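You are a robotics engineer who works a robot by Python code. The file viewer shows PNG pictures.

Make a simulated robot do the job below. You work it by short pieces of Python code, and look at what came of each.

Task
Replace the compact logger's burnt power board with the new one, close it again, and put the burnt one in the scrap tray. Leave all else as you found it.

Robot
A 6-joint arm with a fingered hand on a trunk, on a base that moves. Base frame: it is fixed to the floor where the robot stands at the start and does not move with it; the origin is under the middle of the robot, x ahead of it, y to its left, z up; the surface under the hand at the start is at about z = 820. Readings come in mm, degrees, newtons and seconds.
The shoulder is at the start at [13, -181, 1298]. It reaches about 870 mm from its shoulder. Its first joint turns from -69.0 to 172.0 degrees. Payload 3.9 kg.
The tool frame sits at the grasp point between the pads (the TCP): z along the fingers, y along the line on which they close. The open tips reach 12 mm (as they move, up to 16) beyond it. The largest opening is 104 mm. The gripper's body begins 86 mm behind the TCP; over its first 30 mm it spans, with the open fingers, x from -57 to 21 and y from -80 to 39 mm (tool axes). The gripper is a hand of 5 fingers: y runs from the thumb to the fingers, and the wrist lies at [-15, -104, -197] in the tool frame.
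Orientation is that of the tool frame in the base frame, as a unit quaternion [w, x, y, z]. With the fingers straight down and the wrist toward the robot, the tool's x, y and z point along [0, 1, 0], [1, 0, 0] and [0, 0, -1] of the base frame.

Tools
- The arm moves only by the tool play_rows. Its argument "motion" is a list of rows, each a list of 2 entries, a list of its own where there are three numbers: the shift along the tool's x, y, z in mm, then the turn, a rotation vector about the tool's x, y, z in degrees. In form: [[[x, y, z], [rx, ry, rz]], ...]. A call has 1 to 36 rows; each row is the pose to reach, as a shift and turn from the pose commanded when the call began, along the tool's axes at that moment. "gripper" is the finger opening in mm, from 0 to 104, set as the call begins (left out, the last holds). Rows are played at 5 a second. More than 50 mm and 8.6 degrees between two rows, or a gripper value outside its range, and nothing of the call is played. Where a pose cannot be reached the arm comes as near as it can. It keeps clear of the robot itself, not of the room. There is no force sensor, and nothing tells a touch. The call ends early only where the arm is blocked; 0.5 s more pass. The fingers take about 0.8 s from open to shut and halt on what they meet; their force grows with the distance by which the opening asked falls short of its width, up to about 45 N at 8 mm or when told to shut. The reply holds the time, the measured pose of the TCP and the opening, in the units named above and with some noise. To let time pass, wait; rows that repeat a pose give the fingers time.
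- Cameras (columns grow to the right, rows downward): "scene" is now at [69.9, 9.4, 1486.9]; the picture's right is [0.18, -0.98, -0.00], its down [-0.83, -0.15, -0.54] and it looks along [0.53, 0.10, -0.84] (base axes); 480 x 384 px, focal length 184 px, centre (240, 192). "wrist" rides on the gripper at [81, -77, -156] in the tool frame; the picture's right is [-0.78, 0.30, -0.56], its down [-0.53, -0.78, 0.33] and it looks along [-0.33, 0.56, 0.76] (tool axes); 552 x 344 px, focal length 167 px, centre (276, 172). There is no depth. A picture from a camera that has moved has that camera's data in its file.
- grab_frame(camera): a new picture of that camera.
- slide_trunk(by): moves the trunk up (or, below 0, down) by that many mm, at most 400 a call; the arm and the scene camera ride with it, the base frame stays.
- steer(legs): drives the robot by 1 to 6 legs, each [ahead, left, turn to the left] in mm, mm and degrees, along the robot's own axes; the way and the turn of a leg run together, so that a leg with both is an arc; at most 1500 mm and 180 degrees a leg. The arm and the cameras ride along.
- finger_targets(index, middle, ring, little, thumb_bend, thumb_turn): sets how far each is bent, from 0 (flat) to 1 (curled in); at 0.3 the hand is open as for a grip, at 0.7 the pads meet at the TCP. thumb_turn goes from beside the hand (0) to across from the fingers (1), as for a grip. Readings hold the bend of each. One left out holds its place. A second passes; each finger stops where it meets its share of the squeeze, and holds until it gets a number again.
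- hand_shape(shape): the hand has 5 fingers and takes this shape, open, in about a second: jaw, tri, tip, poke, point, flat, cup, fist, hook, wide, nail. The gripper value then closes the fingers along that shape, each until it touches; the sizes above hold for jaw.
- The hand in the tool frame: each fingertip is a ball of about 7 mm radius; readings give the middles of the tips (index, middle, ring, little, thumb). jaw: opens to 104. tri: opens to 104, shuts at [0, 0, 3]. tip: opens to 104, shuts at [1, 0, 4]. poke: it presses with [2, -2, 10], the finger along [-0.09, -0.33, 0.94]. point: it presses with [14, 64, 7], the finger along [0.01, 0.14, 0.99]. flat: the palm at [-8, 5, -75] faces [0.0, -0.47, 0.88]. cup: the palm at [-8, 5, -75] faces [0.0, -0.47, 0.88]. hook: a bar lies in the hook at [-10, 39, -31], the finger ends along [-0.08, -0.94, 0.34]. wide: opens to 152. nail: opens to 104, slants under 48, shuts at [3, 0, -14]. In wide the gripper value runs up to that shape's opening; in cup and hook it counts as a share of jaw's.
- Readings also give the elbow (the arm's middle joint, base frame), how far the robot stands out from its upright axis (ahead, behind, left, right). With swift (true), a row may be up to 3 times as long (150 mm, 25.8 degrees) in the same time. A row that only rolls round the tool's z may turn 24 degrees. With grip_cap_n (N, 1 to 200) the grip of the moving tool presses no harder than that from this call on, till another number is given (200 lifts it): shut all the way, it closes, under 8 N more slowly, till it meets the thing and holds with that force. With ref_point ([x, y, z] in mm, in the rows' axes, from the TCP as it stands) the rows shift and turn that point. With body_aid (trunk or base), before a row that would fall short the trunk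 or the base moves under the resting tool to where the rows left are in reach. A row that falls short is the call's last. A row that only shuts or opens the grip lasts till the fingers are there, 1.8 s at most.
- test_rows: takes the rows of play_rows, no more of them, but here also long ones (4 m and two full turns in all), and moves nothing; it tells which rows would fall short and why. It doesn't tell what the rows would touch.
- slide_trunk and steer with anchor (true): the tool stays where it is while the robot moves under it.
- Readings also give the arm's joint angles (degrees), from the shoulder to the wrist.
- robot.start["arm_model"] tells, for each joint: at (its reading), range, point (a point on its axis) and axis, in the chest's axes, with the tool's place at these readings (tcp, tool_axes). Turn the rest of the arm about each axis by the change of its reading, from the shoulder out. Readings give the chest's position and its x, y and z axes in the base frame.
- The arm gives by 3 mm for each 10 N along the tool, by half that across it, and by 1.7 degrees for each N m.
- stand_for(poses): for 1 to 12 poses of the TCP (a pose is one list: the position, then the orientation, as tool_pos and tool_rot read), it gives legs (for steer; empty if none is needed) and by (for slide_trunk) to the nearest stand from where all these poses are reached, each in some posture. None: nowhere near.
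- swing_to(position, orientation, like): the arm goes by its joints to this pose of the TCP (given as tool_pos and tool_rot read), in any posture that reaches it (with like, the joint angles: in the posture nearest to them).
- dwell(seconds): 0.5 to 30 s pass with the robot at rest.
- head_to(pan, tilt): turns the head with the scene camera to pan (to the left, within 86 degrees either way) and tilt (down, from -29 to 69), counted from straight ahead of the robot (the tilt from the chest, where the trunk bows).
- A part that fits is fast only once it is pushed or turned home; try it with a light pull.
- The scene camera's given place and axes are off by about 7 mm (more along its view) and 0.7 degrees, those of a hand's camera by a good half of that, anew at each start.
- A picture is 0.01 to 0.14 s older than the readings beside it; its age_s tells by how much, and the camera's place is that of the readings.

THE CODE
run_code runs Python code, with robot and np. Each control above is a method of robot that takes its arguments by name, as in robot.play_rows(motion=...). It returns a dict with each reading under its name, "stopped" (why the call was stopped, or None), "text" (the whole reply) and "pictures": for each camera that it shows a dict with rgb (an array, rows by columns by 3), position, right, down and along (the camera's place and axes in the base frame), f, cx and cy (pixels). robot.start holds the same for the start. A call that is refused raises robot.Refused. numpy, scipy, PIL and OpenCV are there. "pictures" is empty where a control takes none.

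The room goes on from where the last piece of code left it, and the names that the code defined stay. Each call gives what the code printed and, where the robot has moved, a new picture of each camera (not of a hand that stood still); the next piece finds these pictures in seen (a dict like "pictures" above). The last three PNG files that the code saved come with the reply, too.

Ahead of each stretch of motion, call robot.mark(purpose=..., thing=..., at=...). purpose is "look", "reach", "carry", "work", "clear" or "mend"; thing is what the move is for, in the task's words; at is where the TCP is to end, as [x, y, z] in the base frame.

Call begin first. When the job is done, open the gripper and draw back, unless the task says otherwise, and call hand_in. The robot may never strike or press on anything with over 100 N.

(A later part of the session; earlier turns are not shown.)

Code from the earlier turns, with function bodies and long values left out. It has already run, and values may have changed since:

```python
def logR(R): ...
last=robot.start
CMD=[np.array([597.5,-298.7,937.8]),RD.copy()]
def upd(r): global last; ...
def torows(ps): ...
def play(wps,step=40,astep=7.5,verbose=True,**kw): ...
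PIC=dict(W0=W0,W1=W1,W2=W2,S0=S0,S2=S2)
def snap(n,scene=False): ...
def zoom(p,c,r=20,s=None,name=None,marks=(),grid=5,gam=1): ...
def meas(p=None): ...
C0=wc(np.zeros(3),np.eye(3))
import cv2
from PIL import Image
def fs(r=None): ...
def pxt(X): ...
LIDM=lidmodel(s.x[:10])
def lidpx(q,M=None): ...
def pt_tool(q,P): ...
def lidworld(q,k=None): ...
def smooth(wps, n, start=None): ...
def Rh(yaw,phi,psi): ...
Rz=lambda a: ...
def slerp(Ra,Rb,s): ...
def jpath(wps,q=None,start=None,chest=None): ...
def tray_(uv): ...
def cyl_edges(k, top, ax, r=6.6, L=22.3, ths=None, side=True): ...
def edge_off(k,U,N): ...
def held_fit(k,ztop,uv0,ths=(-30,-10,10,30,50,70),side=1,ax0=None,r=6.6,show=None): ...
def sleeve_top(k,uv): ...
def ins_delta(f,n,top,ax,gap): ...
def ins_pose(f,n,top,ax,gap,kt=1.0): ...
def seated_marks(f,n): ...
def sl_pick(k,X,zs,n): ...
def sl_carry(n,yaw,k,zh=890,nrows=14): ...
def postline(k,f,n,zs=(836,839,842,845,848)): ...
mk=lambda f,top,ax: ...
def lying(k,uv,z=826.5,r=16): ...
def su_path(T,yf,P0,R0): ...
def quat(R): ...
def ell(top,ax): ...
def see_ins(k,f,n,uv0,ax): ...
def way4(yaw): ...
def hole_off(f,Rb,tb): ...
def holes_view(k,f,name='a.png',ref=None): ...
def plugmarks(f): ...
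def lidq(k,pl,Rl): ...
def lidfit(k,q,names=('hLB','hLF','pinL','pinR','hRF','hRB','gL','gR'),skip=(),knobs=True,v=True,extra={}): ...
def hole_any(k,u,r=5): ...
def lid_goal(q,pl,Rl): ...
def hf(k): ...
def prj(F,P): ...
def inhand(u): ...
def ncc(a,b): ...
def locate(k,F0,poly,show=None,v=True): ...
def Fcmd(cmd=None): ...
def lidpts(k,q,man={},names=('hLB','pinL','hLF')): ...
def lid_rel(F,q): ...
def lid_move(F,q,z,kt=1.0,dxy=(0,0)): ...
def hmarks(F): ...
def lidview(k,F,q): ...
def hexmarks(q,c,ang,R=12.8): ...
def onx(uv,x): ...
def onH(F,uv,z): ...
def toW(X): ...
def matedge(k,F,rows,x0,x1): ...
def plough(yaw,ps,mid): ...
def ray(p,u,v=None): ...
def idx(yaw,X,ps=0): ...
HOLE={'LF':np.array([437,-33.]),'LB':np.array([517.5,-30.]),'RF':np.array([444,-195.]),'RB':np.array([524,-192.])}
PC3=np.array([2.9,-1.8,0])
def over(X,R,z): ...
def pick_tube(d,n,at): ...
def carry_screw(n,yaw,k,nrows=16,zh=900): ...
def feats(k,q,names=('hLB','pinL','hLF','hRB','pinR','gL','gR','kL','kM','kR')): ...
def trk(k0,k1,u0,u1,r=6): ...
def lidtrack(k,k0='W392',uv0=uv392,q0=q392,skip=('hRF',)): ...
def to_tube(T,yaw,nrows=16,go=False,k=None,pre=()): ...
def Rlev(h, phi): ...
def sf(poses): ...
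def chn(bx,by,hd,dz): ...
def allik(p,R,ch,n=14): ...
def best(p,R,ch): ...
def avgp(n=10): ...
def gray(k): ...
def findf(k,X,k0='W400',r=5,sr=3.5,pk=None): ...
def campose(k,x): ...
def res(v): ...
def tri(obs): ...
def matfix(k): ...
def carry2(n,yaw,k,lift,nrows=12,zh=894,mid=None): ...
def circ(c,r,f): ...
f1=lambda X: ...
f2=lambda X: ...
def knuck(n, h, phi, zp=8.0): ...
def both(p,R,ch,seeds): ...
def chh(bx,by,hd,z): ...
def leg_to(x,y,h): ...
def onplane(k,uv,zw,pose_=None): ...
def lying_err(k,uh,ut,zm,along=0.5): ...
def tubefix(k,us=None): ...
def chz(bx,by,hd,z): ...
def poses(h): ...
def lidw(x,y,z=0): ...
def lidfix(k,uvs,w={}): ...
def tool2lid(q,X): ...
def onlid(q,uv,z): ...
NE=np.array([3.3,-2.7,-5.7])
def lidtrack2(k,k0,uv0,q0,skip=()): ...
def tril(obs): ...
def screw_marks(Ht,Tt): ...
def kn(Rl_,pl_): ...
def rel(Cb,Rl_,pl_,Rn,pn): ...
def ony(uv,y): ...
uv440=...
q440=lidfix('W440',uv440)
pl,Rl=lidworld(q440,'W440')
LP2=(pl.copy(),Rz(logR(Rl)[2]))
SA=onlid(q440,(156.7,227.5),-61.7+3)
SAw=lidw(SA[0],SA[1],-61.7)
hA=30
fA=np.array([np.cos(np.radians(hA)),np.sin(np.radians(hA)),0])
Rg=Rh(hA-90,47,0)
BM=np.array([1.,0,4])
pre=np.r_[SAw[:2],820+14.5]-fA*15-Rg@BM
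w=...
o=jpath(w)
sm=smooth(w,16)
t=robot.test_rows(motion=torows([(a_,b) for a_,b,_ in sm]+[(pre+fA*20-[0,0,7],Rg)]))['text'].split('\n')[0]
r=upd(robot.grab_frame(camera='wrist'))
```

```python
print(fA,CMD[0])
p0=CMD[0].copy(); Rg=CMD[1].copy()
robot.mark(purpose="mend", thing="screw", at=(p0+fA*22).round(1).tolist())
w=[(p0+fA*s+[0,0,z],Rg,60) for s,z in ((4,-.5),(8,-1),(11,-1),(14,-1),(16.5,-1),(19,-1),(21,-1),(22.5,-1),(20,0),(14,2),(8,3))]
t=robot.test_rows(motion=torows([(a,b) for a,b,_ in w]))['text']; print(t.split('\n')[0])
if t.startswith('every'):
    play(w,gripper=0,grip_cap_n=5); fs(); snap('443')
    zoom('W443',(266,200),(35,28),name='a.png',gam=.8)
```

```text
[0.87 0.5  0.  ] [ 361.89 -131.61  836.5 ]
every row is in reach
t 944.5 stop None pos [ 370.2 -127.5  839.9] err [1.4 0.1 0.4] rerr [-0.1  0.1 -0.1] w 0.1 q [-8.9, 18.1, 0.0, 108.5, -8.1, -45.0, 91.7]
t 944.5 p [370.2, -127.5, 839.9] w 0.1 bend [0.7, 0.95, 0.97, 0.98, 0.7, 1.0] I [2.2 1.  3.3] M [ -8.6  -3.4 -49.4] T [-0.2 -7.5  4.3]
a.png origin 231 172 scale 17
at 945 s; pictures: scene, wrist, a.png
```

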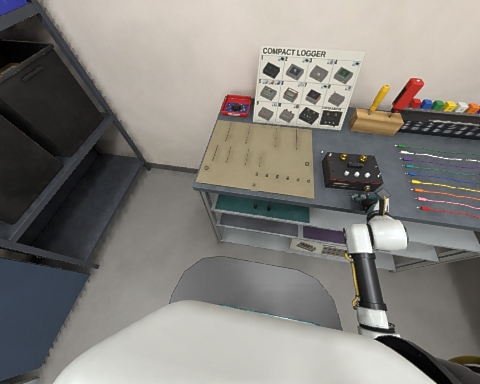

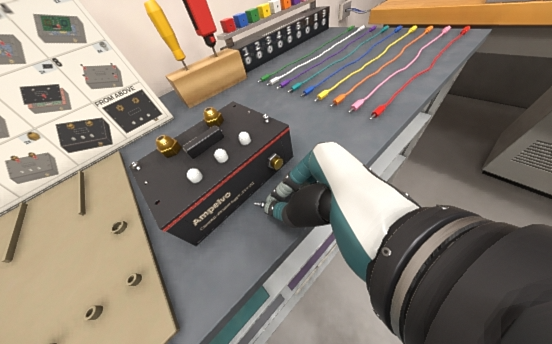

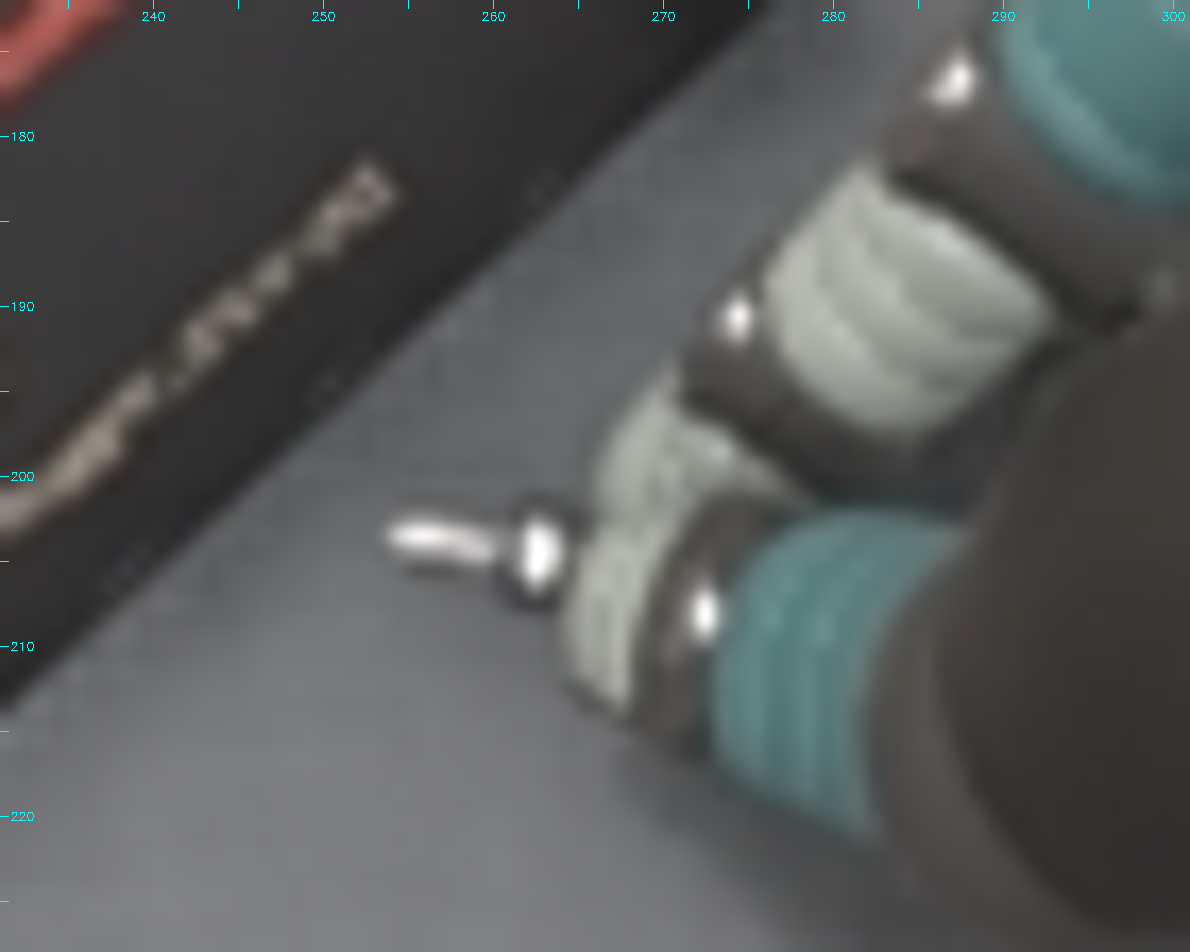

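```python
q443=lidtrack2('W443','W440',uv440,q440)
lidworld(q443,'W443')
U=lidpx(q443)
zoom('W443',(210,150),(85,70),name='a.png',marks=list(U.values()),gam=.7)
H=onlid(q443,(262.6,204.5),-61.7+4); T=onlid(q443,(254.2,203.8),-61.7+2)
print(H,T,np.linalg.norm(H-T),np.degrees(np.arctan2(*(T-H)[1::-1])))
Ht,Tt=pt_tool(q443,H),pt_tool(q443,T); print(Ht,Tt)
zoom('W443',(260,204),(12,9),name='b.png',gam=.8,marks=screw_marks(Ht,Tt))
zoom('W443',(260,204),(12,9),name='c.png',gam=.8)
```

```text
W443 {'pinLt': 0.0, 'kL': 0.3, 'kM': 0.2} rot [-0. -0. -0.]
  lid world [ 477.  -111.8  881.5] [-0.   0.   2.9] corner z {'cLF': 881.5, 'cRF': 881.6, 'cLB': 881.5, 'cRB': 881.6}
a.png origin 125 80 scale 7
[-90.74  -0.77 -57.7 ] [-79.77   5.49 -59.7 ] 12.792635446606644 29.713000967324728
[ 1.57  0.31 26.57] [ 8.74 -0.26 37.14]
b.png origin 248 195 scale 55
c.png origin 248 195 scale 55
at 945 s; pictures: a.png, b.png, c.png
```

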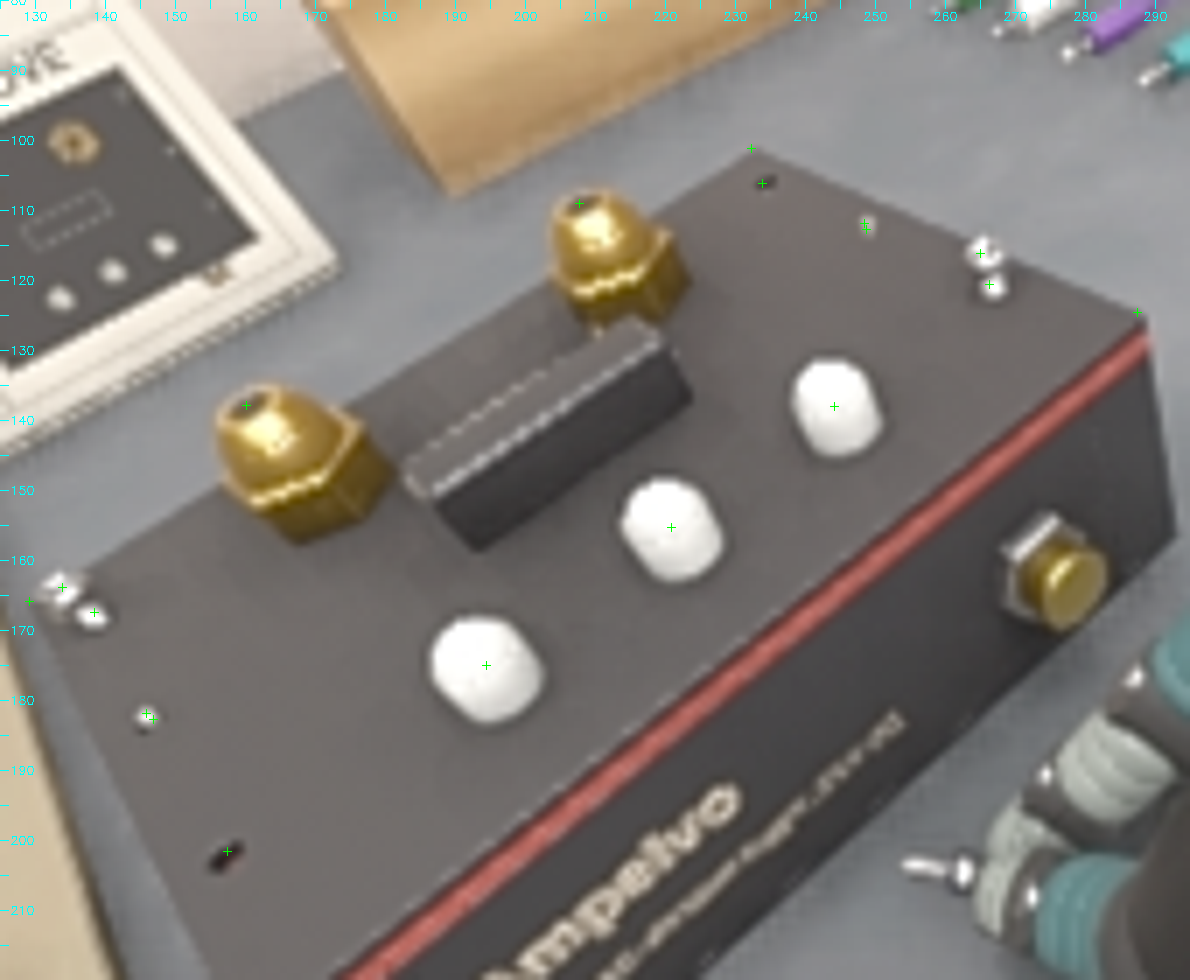

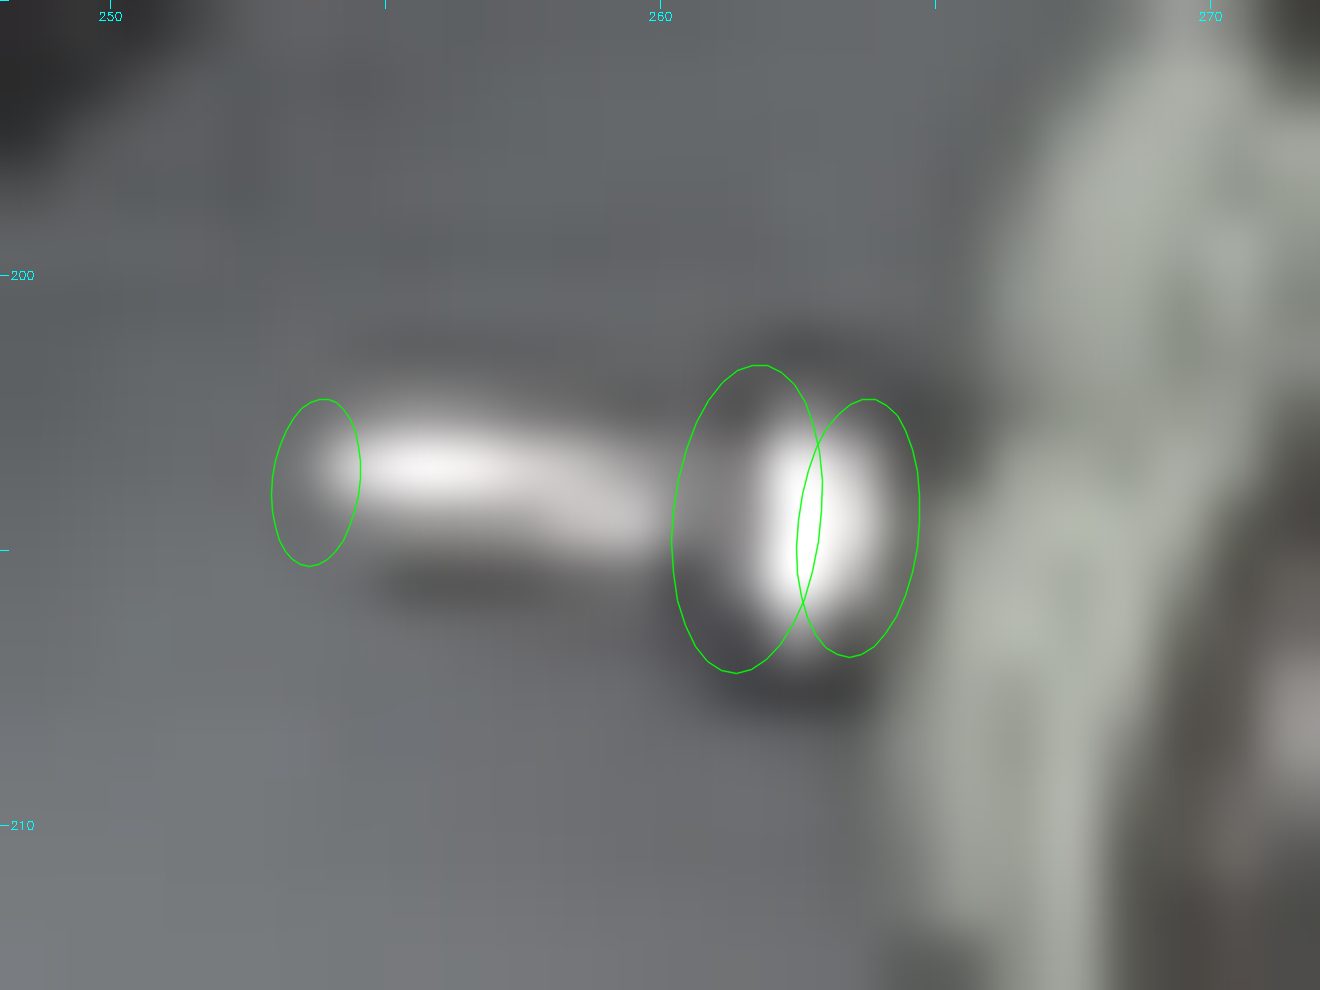

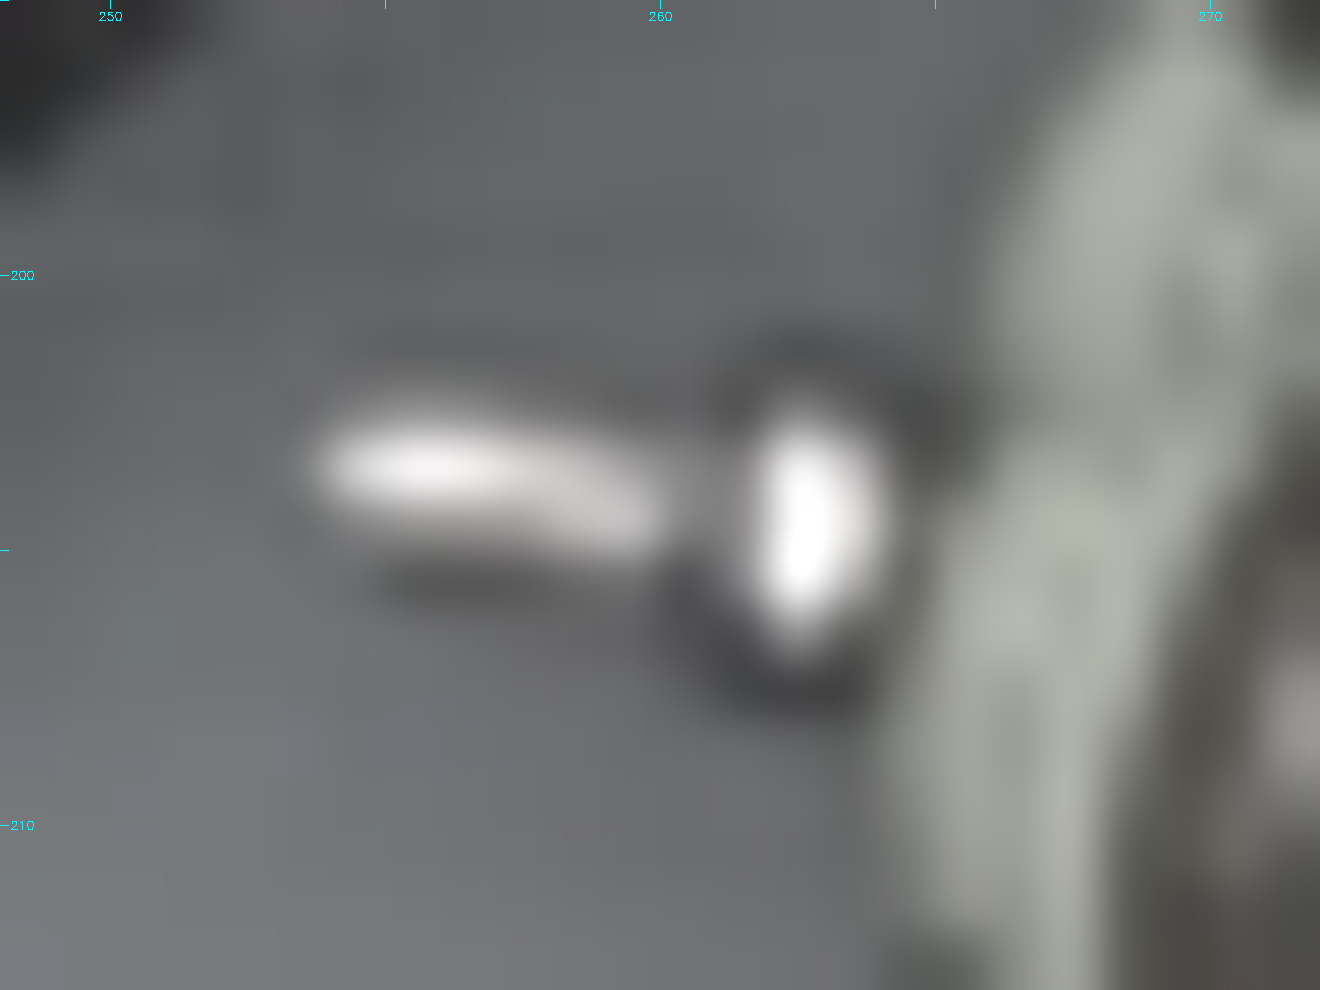

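```python
def lid_obs(k,q,names,r=3):
    pass
Hs=onlid(q443,(262.6,204.6),-61.7+4+1.5); Ht=pt_tool(q443,Hs); print('head tool',Ht)
pm,Rm=meas(PIC['W443']); Hw=pm+Rm@Ht; print('head world',Hw,'meas',pm,'CMD',CMD[0])
Rp=Rh(32-90,44.5,4.5)
BM=np.array([0.7,0,4.0])
tg=Hw-Rp@BM+[0,0,3.0+3.5]; tg-= (pm-CMD[0])*[0.5,0.5,0.5]
print(tg)
robot.mark(purpose="reach", thing="screw", at=tg.round(1).tolist())
p0,R0=CMD[0].copy(),CMD[1].copy()
w=[(p0+(tg-p0)*np.array([s,s,sz]),slerp(R0,Rp,s),60) for s,sz in ((.15,0),(.45,.1),(.8,.4),(.97,.8),(1,1))]
t=robot.test_rows(motion=torows([(a,b) for a,b,_ in w]+[(tg-[0,0,4],Rp)]))['text']; print(t.split('\n')[0])
if t.startswith('every'):
    play(w,gripper=14,grip_cap_n=10); fs(); snap('444')
    zoom('W444',(266,205),(25,20),name='a.png',gam=.8)
```

```text
head tool [ 2.18 -0.47 25.03]
head world [ 386.25 -117.06  824.87] meas [ 369.36 -127.3   840.4 ] CMD [ 368.82 -127.61  839.5 ]
[ 383.28 -119.12  833.27]
every row is in reach
t 946.2 stop None pos [ 384.1 -118.1  834.5] err [0.8 1.  1.2] rerr [ 0.  -0.  -0.1] w 12.4 q [-4.3, 18.0, 0.0, 107.2, -0.2, -51.1, 85.4]
t 946.2 p [384.1, -118.1, 834.5] w 12.4 bend [0.64, 0.93, 0.95, 0.96, 0.65, 1.0] I [ 1.1 12.4  3.4] M [ -9.4  -4.  -47.4] T [ -0.1 -14.1   2.4]
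a.png origin 241 185 scale 25
at 946 s; pictures: scene, wrist, a.png
```

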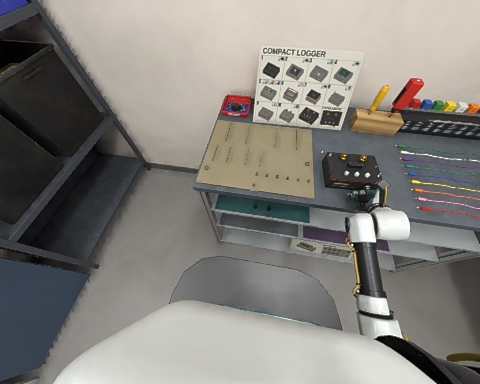

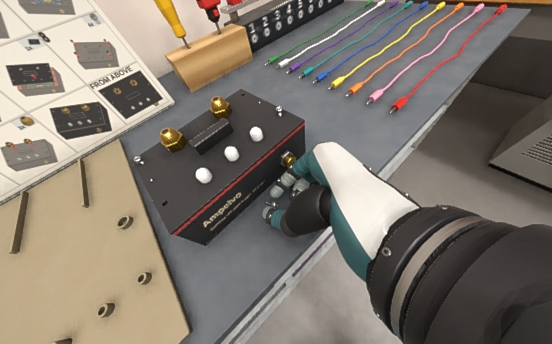

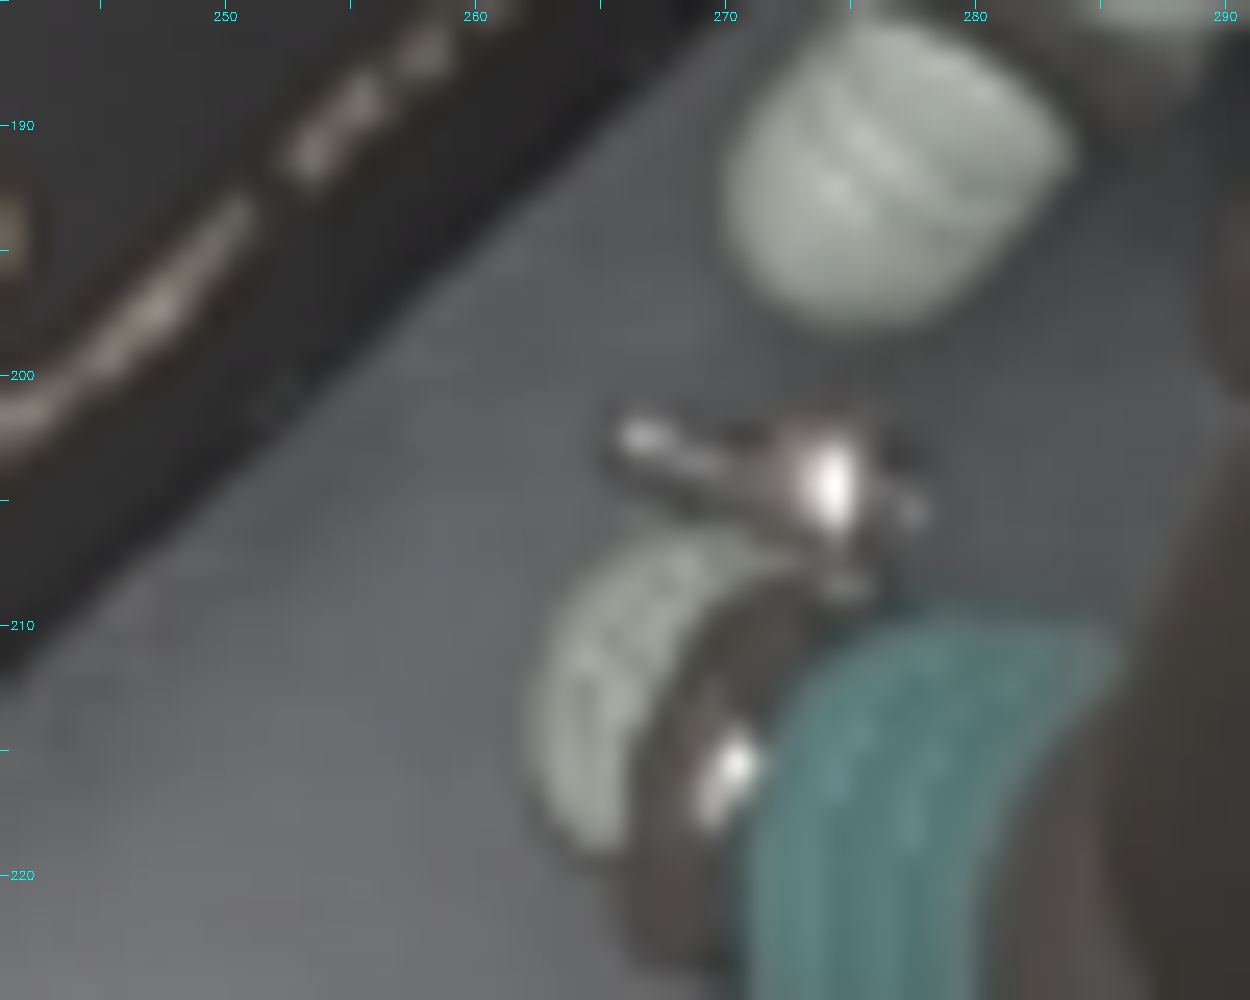

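```python
U=lidpx(q443)
uv443={'pinLt':(145.9,182.4),'pinRt':(249.0,112.0),'kL':U['kL']+[0.1,0.1],'kM':U['kM']+[-.1,0],'kR':U['kR']+[.4,.2],'LF':(157.2,202.3) if 'LF' in LIDM else None}
print(LIDM)
q444=lidtrack2('W444','W443',{n:U[n] for n in U if n[0]!='c'},q443)
lidworld(q444,'W444')
r=upd(robot.grab_frame(camera='wrist'))
ft=np.array(last['fingertips']); print(ft)
for i in (0,4): print(i,tool2lid(q444,ft[i])+[0,0,61.7])
H2=onlid(q444,(274.6,204.5),-57.7); T2=onlid(q444,(266.0,202.5),-59.7); print(H2,T2,np.degrees(np.arctan2(*(T2-H2)[1::-1])))
t=np.linspace(0,2*np.pi,40)
def ballmark(c,r=7):
    d=c-C0['position']; d/=np.linalg.norm(d); e1=np.cross(d,[0,0,1]); e1/=np.linalg.norm(e1); e2=np.cross(d,e1); t=np.linspace(0,2*np.pi,40)
    return pxt(c+r*(np.outer(np.cos(t),e1)+np.outer(np.sin(t),e2)))
zoom('W444',(271,203),(20,18),name='a.png',gam=.8,marks=screw_marks(pt_tool(q444,H),pt_tool(q444,T))+[ballmark(ft[0]),ballmark(ft[4])])
```

```text
{'hLB': (np.float64(48.02855099573818), 81.0, 0), 'hLF': (np.float64(-32.266401129875035), 81.0, 0), 'hRF': (np.float64(-32.266401129875035), -81.0, 0), 'hRB': (np.float64(48.02855099573818), -81.0, 0), 'pinL': (np.float64(7.881074932931572), 81.0, 0), 'pinR': (np.float64(7.881074932931572), -81.0, 0), 'cLB': (np.float64(64.64266497671085), np.float64(89.62898913723866), 0), 'cRF': (np.float64(-64.64266497671085), np.float64(-89.62898913723866), 0), 'cLF': (np.float64(-64.64266497671085), np.float64(89.62898913723866), 0), 'cRB': (np.float64(64.64266497671085), np.float64(-89.62898913723866), 0), 'kL': (np.float64(-40.61031539579408), np.float64(36.05254669342422), np.float64(5.407948073801596)), 'kM': (np.float64(-40.61031539579408), 0, np.float64(5.407948073801596)), 'kR': (np.float64(-40.61031539579408), np.float64(-36.05254669342422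), np.float64(5.407948073801596)), 'gL': (np.float64(36.09552133287359), np.float64(36.229605264175035), np.float64(23.293147884610228)), 'gR': (np.float64(36.09552133287359), np.float64(-36.229605264175035), np.float64(23.293147884610228)), 'pinLt': (np.float64(7.881074932931572), 81.0, 1.5), 'pinRt': (np.float64(7.881074932931572), -81.0, 1.5), 'sLB': (np.float64(48.02855099573818), 81.0, 7.2), 'sRF': (np.float64(-32.266401129875035), -81.0, 7.2)}
W444 {'hLB': 0.1, 'hLF': 0.1, 'hRF': 0.1, 'pinL': 0.4, 'pinR': 0.3, 'kL': 0.2, 'kM': 0.1, 'kR': 0.4, 'gL': 0.2, 'gR': 0.2, 'pinLt': 0.2, 'pinRt': 0.3, 'sLB': 0.2, 'sRF': 0.3} rot [-0.1 -0.  -0.1]
  lid world [ 478.2 -112.1  880.5] [-0.   0.2  2.8] corner z {'cLF': 880.7, 'cRF': 880.7, 'cLB': 880.3, 'cRB': 880.4}
[[  1.1  12.4   3.4]
 [ -9.4  -4.  -47.4]
 [-25.1  -6.5 -56.5]
 [-35.8  -8.1 -62.2]
 [ -0.1 -14.1   2.4]]
0 [-84.75 -11.48  12.81]
4 [-99.02  10.82  14.7 ]
[-91.36  -1.34 -57.7 ] [-80.17   3.91 -59.7 ] 25.169208739073333
a.png origin 251 185 scale 27
at 946 s; pictures: a.png
```

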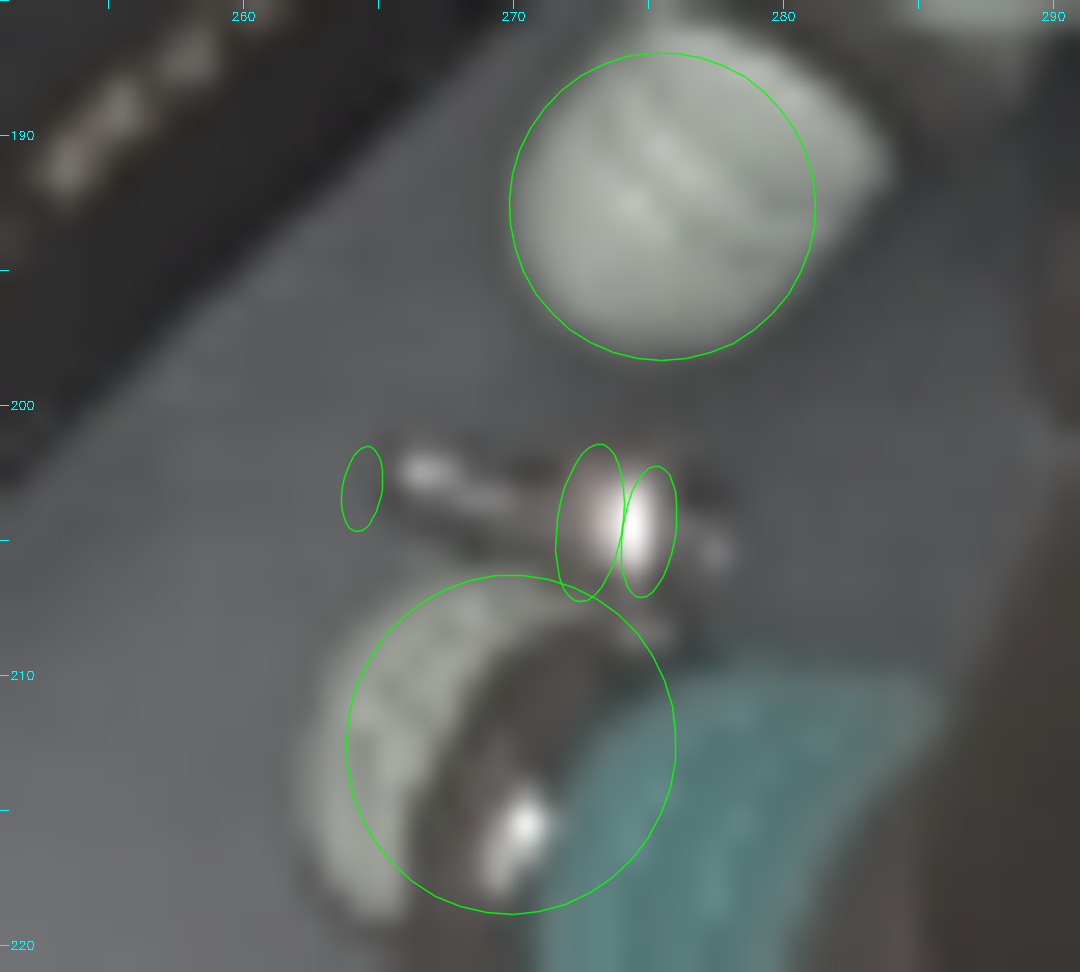

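```python
Hc=onlid(q444,(274.5,204.5),-56.3); mid=(tool2lid(q444,ft[0]+[.3,0,.1])+tool2lid(q444,ft[4]+[0,0,.7]))/2
ax=tool2lid(q444,ft[0])-tool2lid(q444,ft[4]); ax[2]=0; ax/=np.linalg.norm(ax); mid+=ax*0.5
d=Hc-mid; d[2]=0; print(Hc,mid,d)
dw=Rz(2.9)@d
R1=Rh(30-90,44.5,3.5); p0,R0=CMD[0].copy(),CMD[1].copy()
tg=p0+R0@BM-R1@BM+dw+[0,0,-4.7]
robot.mark(purpose="reach", thing="screw", at=tg.round(1).tolist())
play([(p0+(tg-p0)*np.array([s,s,sz]),slerp(R0,R1,s),60) for s,sz in ((.7,.4),(1,.8),(1,1))]); fs(); snap('445')
q445=lidtrack2('W445','W443',{n:U[n] for n in U if n[0]!='c'},q443); lidworld(q445,'W445')
r=upd(robot.grab_frame(camera='wrist')); ft=np.array(last['fingertips'])
for i in (0,4): print(i,tool2lid(q445,ft[i])+[0,0,61.7])
zoom('W445',(271,203),(20,18),name='a.png',gam=.8,marks=screw_marks(pt_tool(q445,H2),pt_tool(q445,T2))+[ballmark(ft[0]),ballmark(ft[4])])
```

```text
[-91.87  -1.03 -56.3 ] [-91.28  -0.55 -48.12] [-0.59 -0.47  0.  ]
t 947.3 stop None pos [ 384.8 -119.   831.2] err [2.2 0.5 2.6] rerr [-0.  -0.3 -0.1] w 14.1 q [-4.3, 16.2, 0.0, 106.2, -4.5, -50.0, 87.4]
t 947.3 p [384.8, -119.0, 831.2] w 14.1 bend [0.66, 0.93, 0.95, 0.96, 0.65, 1.0] I [ 1.6 11.5  2.9] M [ -9.4  -4.  -47.4] T [ -0.1 -14.1   2.4]
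W445 {'hLB': 0.2, 'hLF': 0.4, 'hRF': 0.2, 'hRB': 0.3, 'pinL': 0.2, 'pinR': 0.3, 'kL': 0.3, 'kM': 0.1, 'kR': 0.2, 'gL': 0.2, 'gR': 0.4, 'pinLt': 0.2, 'pinRt': 0.3, 'sLB': 0.3, 'sRF': 0.2} rot [-0.2  0.1 -0.2]
  lid world [ 476.  -112.8  881.6] [0.  0.3 2.9] corner z {'cLF': 882.0, 'cRF': 881.9, 'cLB': 881.4, 'cRB': 881.2}
0 [-85.03 -12.02  10.25]
4 [-98.09  10.06  10.82]
a.png origin 251 185 scale 27
at 947 s; pictures: scene, wrist, a.png
```

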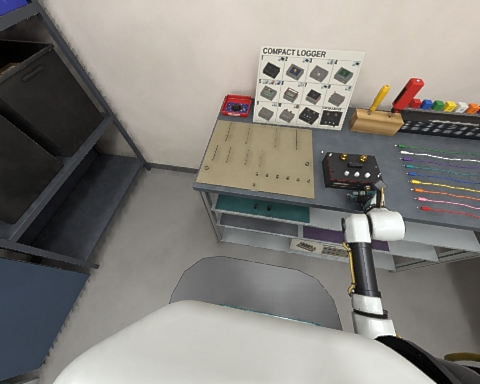

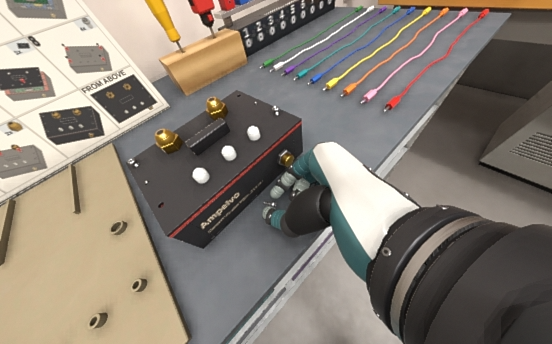

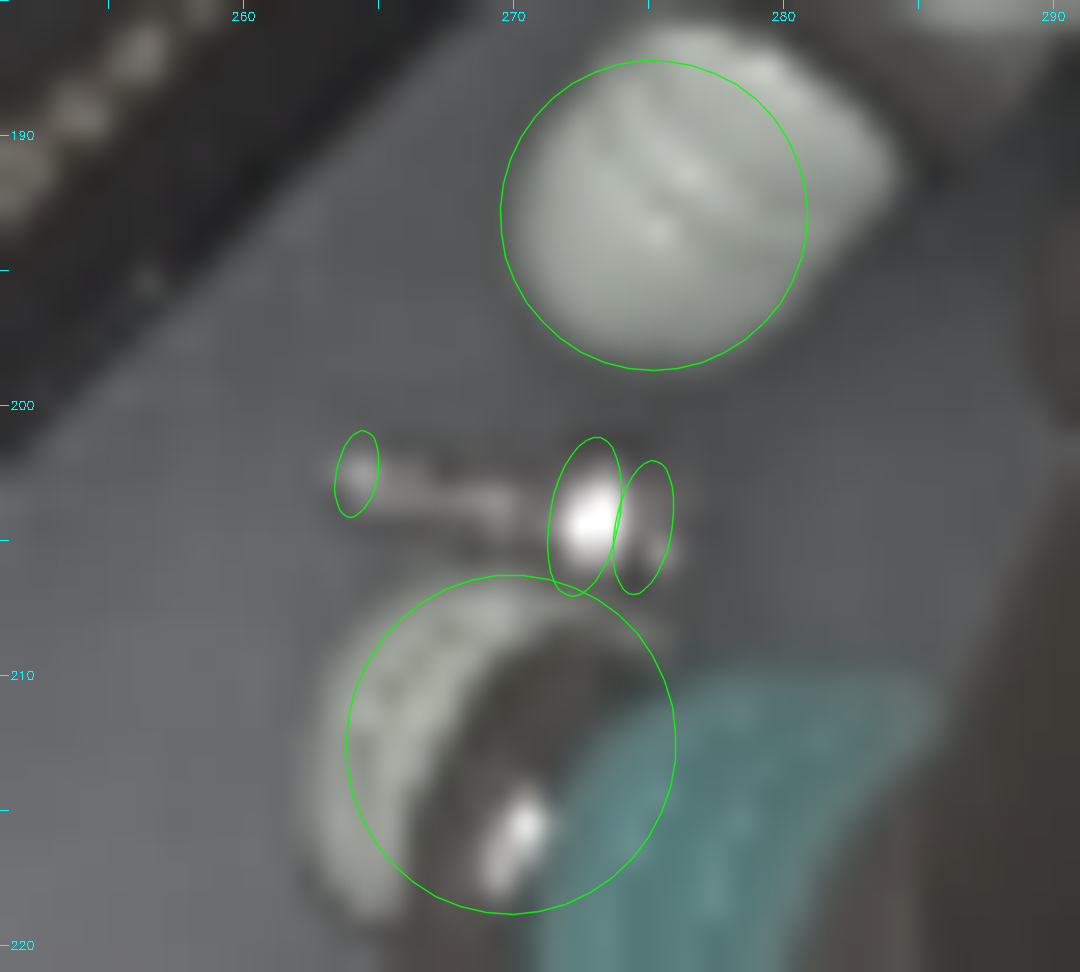

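```python
p0,R0=CMD[0].copy(),CMD[1].copy()
robot.mark(purpose="reach", thing="screw", at=(p0+[0,0,.6]).round(1).tolist())
play([(p0+[0,0,.6],R0,60)]*4,gripper=0,grip_cap_n=3); fs(); snap('446')
r=upd(robot.grab_frame(camera='wrist')); fs(); ft=np.array(last['fingertips'])
zoom('W446',(271,203),(20,18),name='a.png',gam=.8)
```

```text
t 948.9 stop None pos [ 383.3 -121.   833.7] err [ 0.7 -1.5  4.5] rerr [-0.1 -0.2 -0.1] w 0.0 q [-4.3, 16.3, 0.0, 106.4, -4.4, -50.3, 87.4]
t 948.9 p [383.3, -121.0, 833.7] w 0.0 bend [0.69, 0.97, 0.98, 0.99, 0.69, 1.0] I [2.  2.8 4.2] M [ -8.9  -4.5 -53.1] T [ 0.6 -9.6  3. ]
t 948.9 p [383.3, -121.0, 833.7] w 0.0 bend [0.69, 0.97, 0.98, 0.99, 0.69, 1.0] I [2.  2.8 4.2] M [ -8.9  -4.5 -53.1] T [ 0.6 -9.6  3. ]
a.png origin 251 185 scale 27
at 949 s; pictures: scene, wrist, a.png
```

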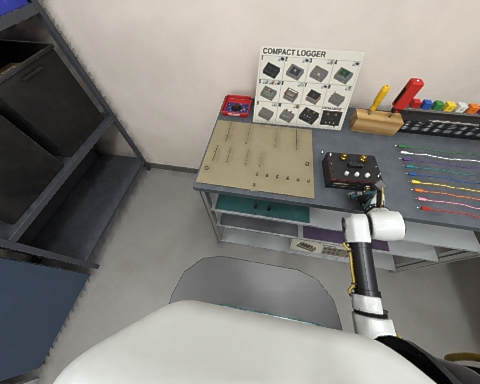

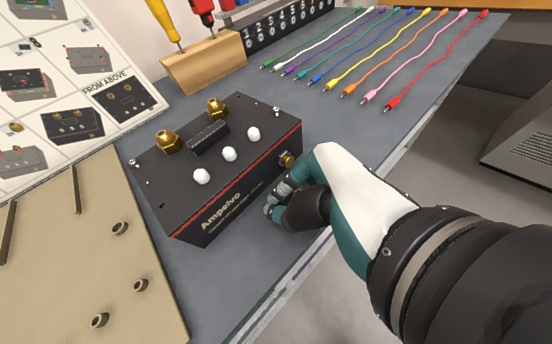

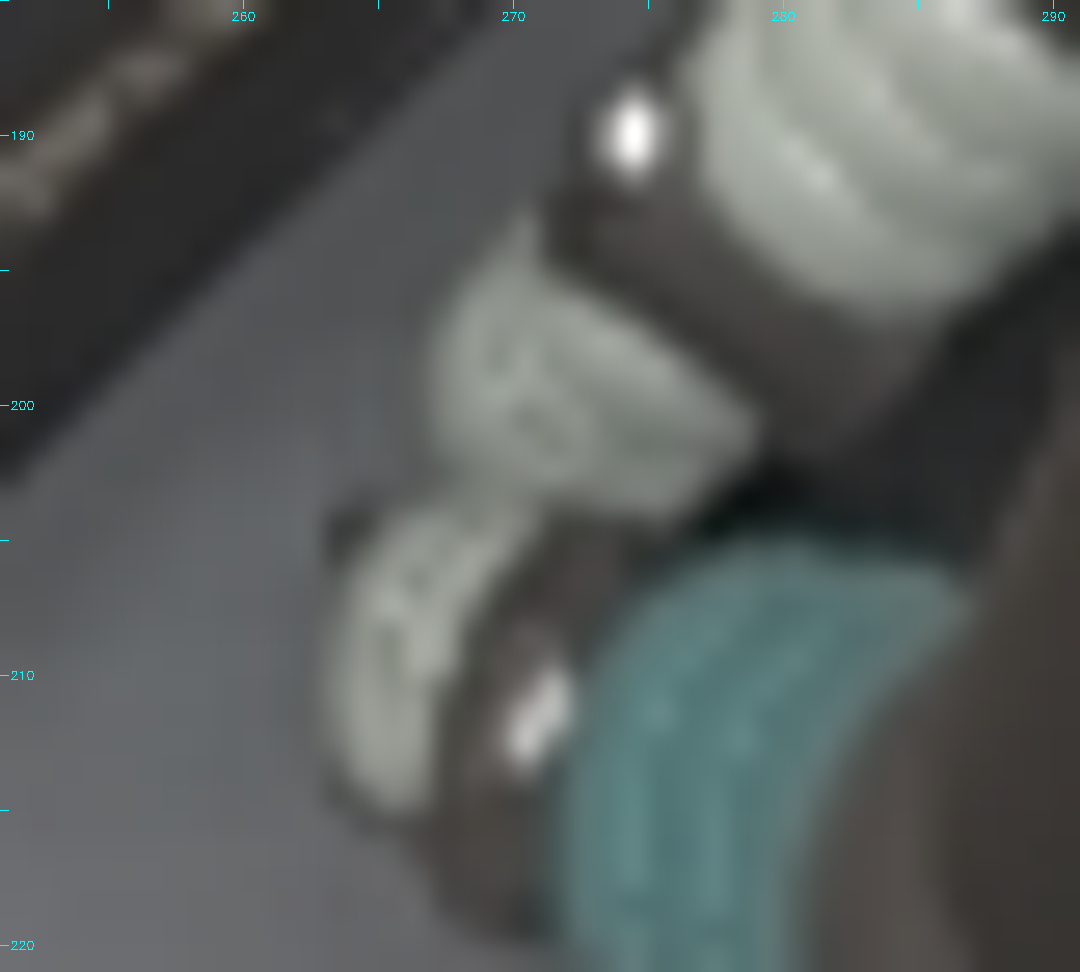

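```python
p0,R0=CMD[0].copy(),CMD[1].copy()
robot.mark(purpose="mend", thing="screw", at=(p0+[0,0,10]).round(1).tolist())
play([(p0+[0,0,z],R0,60) for z in (2,4,6,8,10)]); fs(); snap('447')
zoom('W447',(271,203),(20,18),name='a.png',gam=.8)
```

```text
t 950.4 stop None pos [ 382.3 -119.9  838.1] err [-0.3 -0.4 -1.1] rerr [ 0.1  0.1 -0.3] w 0.0 q [-4.3, 16.6, 0.0, 107.8, -4.0, -52.0, 87.3]
t 950.4 p [382.3, -119.9, 838.1] w 0.0 bend [0.69, 0.95, 0.97, 0.98, 0.7, 1.0] I [2.  2.8 4.2] M [ -9.1  -3.2 -51.2] T [-0.3 -5.3  3.1]
a.png origin 251 185 scale 27
at 951 s; pictures: scene, wrist, a.png
```

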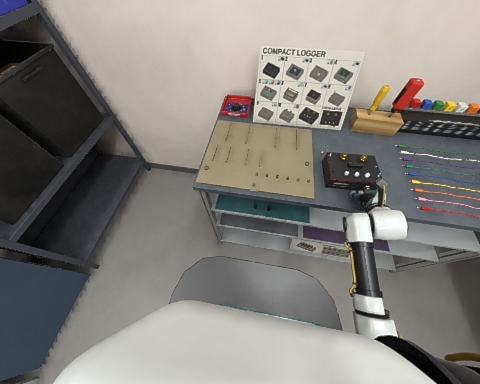

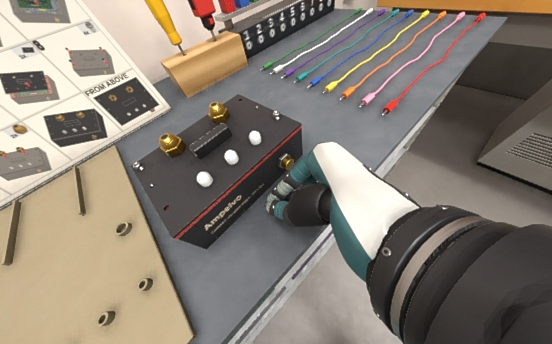

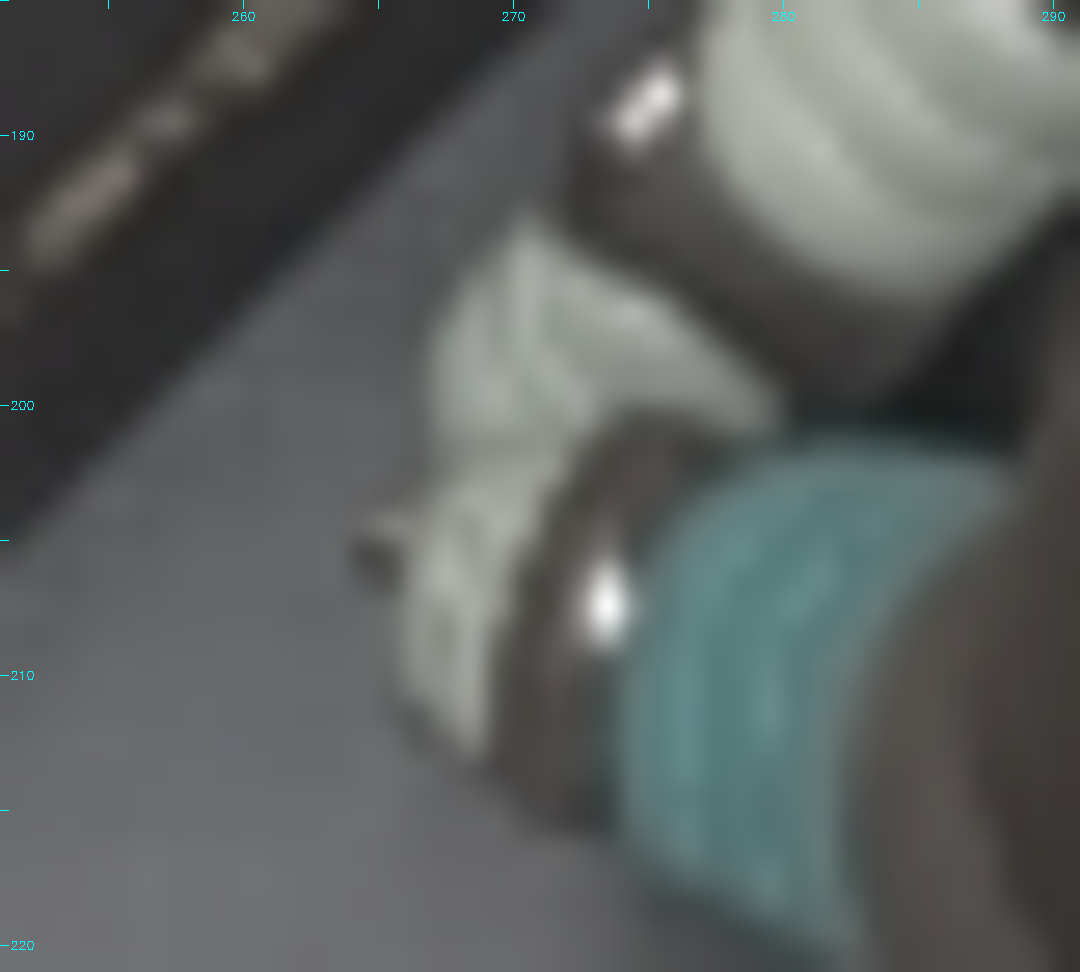

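```python
print('NE',NE,'PC3',PC3,'HOLE',HOLE)
ks=[k for k in PIC if k[0]=='W' and k[1:].isdigit() and int(k[1:])>=380]
print(ks)
tiles=[]
for k in ks[-48:]:
    im=zoom(k,(273,200),(16,16),s=5,grid=0,gam=.7); cv2.putText(im,k,(2,12),0,.45,(255,255,0),1); tiles.append(im)
while len(tiles)%8: tiles.append(np.zeros_like(tiles[0]))
Image.fromarray(np.vstack([np.hstack(tiles[i:i+8]) for i in range(0,len(tiles),8)])).save('a.png')
```

```text
NE [ 3.3 -2.7 -5.7] PC3 [ 2.9 -1.8  0. ] HOLE {'LF': array([438.75, -34.62]), 'LB': array([518.93, -30.38]), 'RF': array([ 447.31, -196.39]), 'RB': array([ 527.49, -192.15])}
['W760', 'W761', 'W380', 'W381', 'W382', 'W383', 'W384', 'W385', 'W386', 'W387', 'W388', 'W389', 'W391', 'W392', 'W393', 'W394', 'W395', 'W396', 'W397', 'W398', 'W400', 'W401', 'W402', 'W403', 'W404', 'W405', 'W406', 'W407', 'W408', 'W410', 'W411', 'W413', 'W414', 'W416', 'W417', 'W418', 'W419', 'W420', 'W421', 'W423', 'W424', 'W425', 'W427', 'W428', 'W430', 'W431', 'W432', 'W433', 'W434', 'W435', 'W436', 'W438', 'W439', 'W440', 'W441', 'W442', 'W443', 'W444', 'W445', 'W446', 'W447']
at 951 s; pictures: a.png
```

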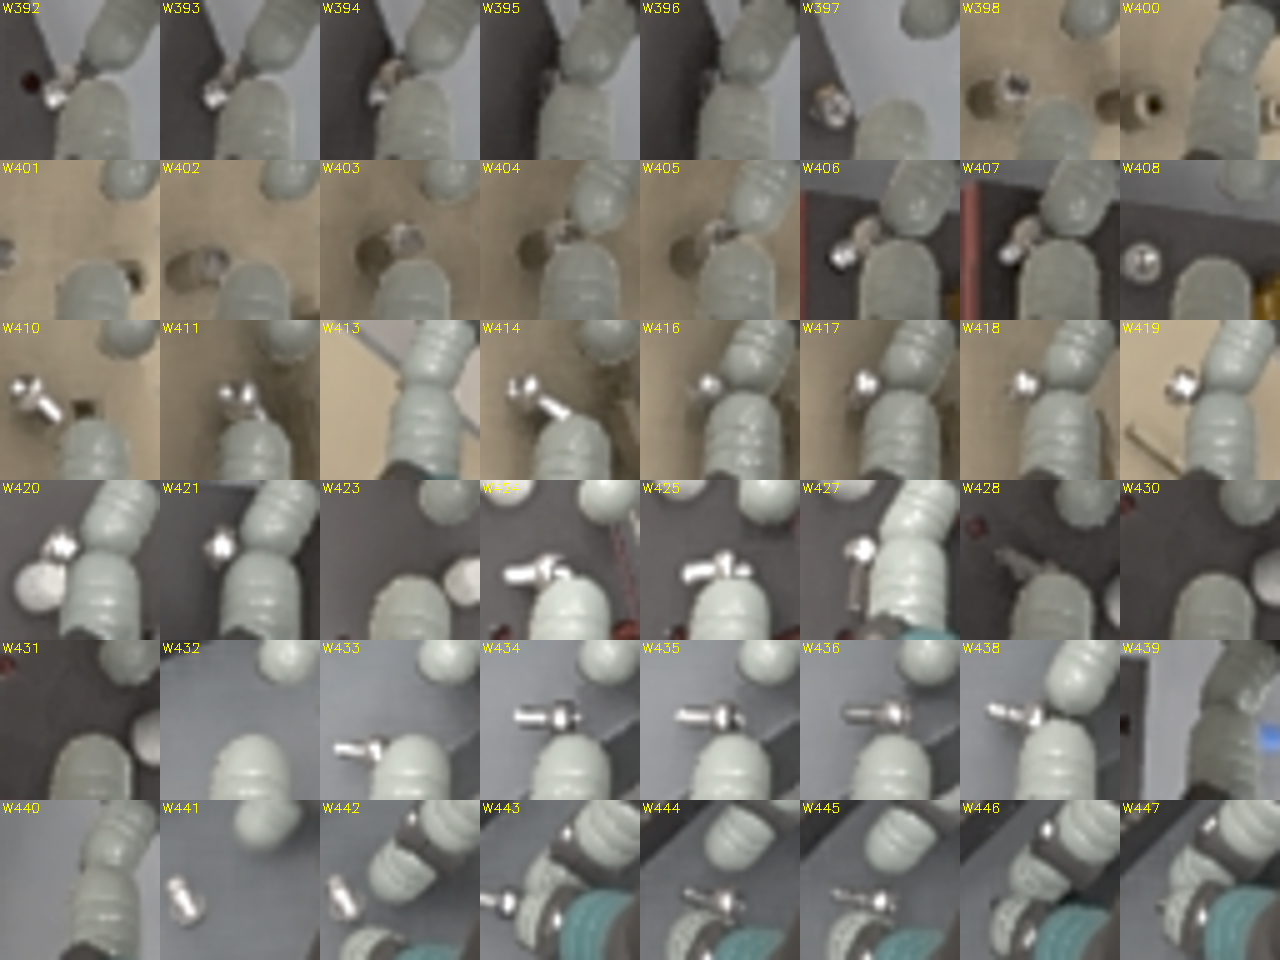

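```python
def onx(uv,x):
    d=C0['along']+(uv[0]-276)/C0['f']*C0['right']+(uv[1]-172)/C0['f']*C0['down']
    return C0['position']+d*(x-C0['position'][0])/d[0]
def onyt(uv,y):
    d=C0['along']+(uv[0]-276)/C0['f']*C0['right']+(uv[1]-172)/C0['f']*C0['down']
    return C0['position']+d*(y-C0['position'][1])/d[1]
zoom('W436',(295,190),(50,50),name='a.png',gam=.8)
zoom('W438',(295,190),(50,50),name='b.png',gam=.8)
for y in (0,-2,-4): print(onyt((272,200),y),onyt((272,199),y))
print(pxt(NE))
```

```text
a.png origin 245 140 scale 10
b.png origin 245 140 scale 10
[3.51 0.   0.81] [ 5.02  0.   -1.39]
[ 5.47 -2.   -3.19] [ 6.95 -2.   -5.34]
[ 7.43 -4.   -7.2 ] [ 8.87 -4.   -9.29]
[[274.49 201.  ]]
at 951 s; pictures: a.png, b.png
```

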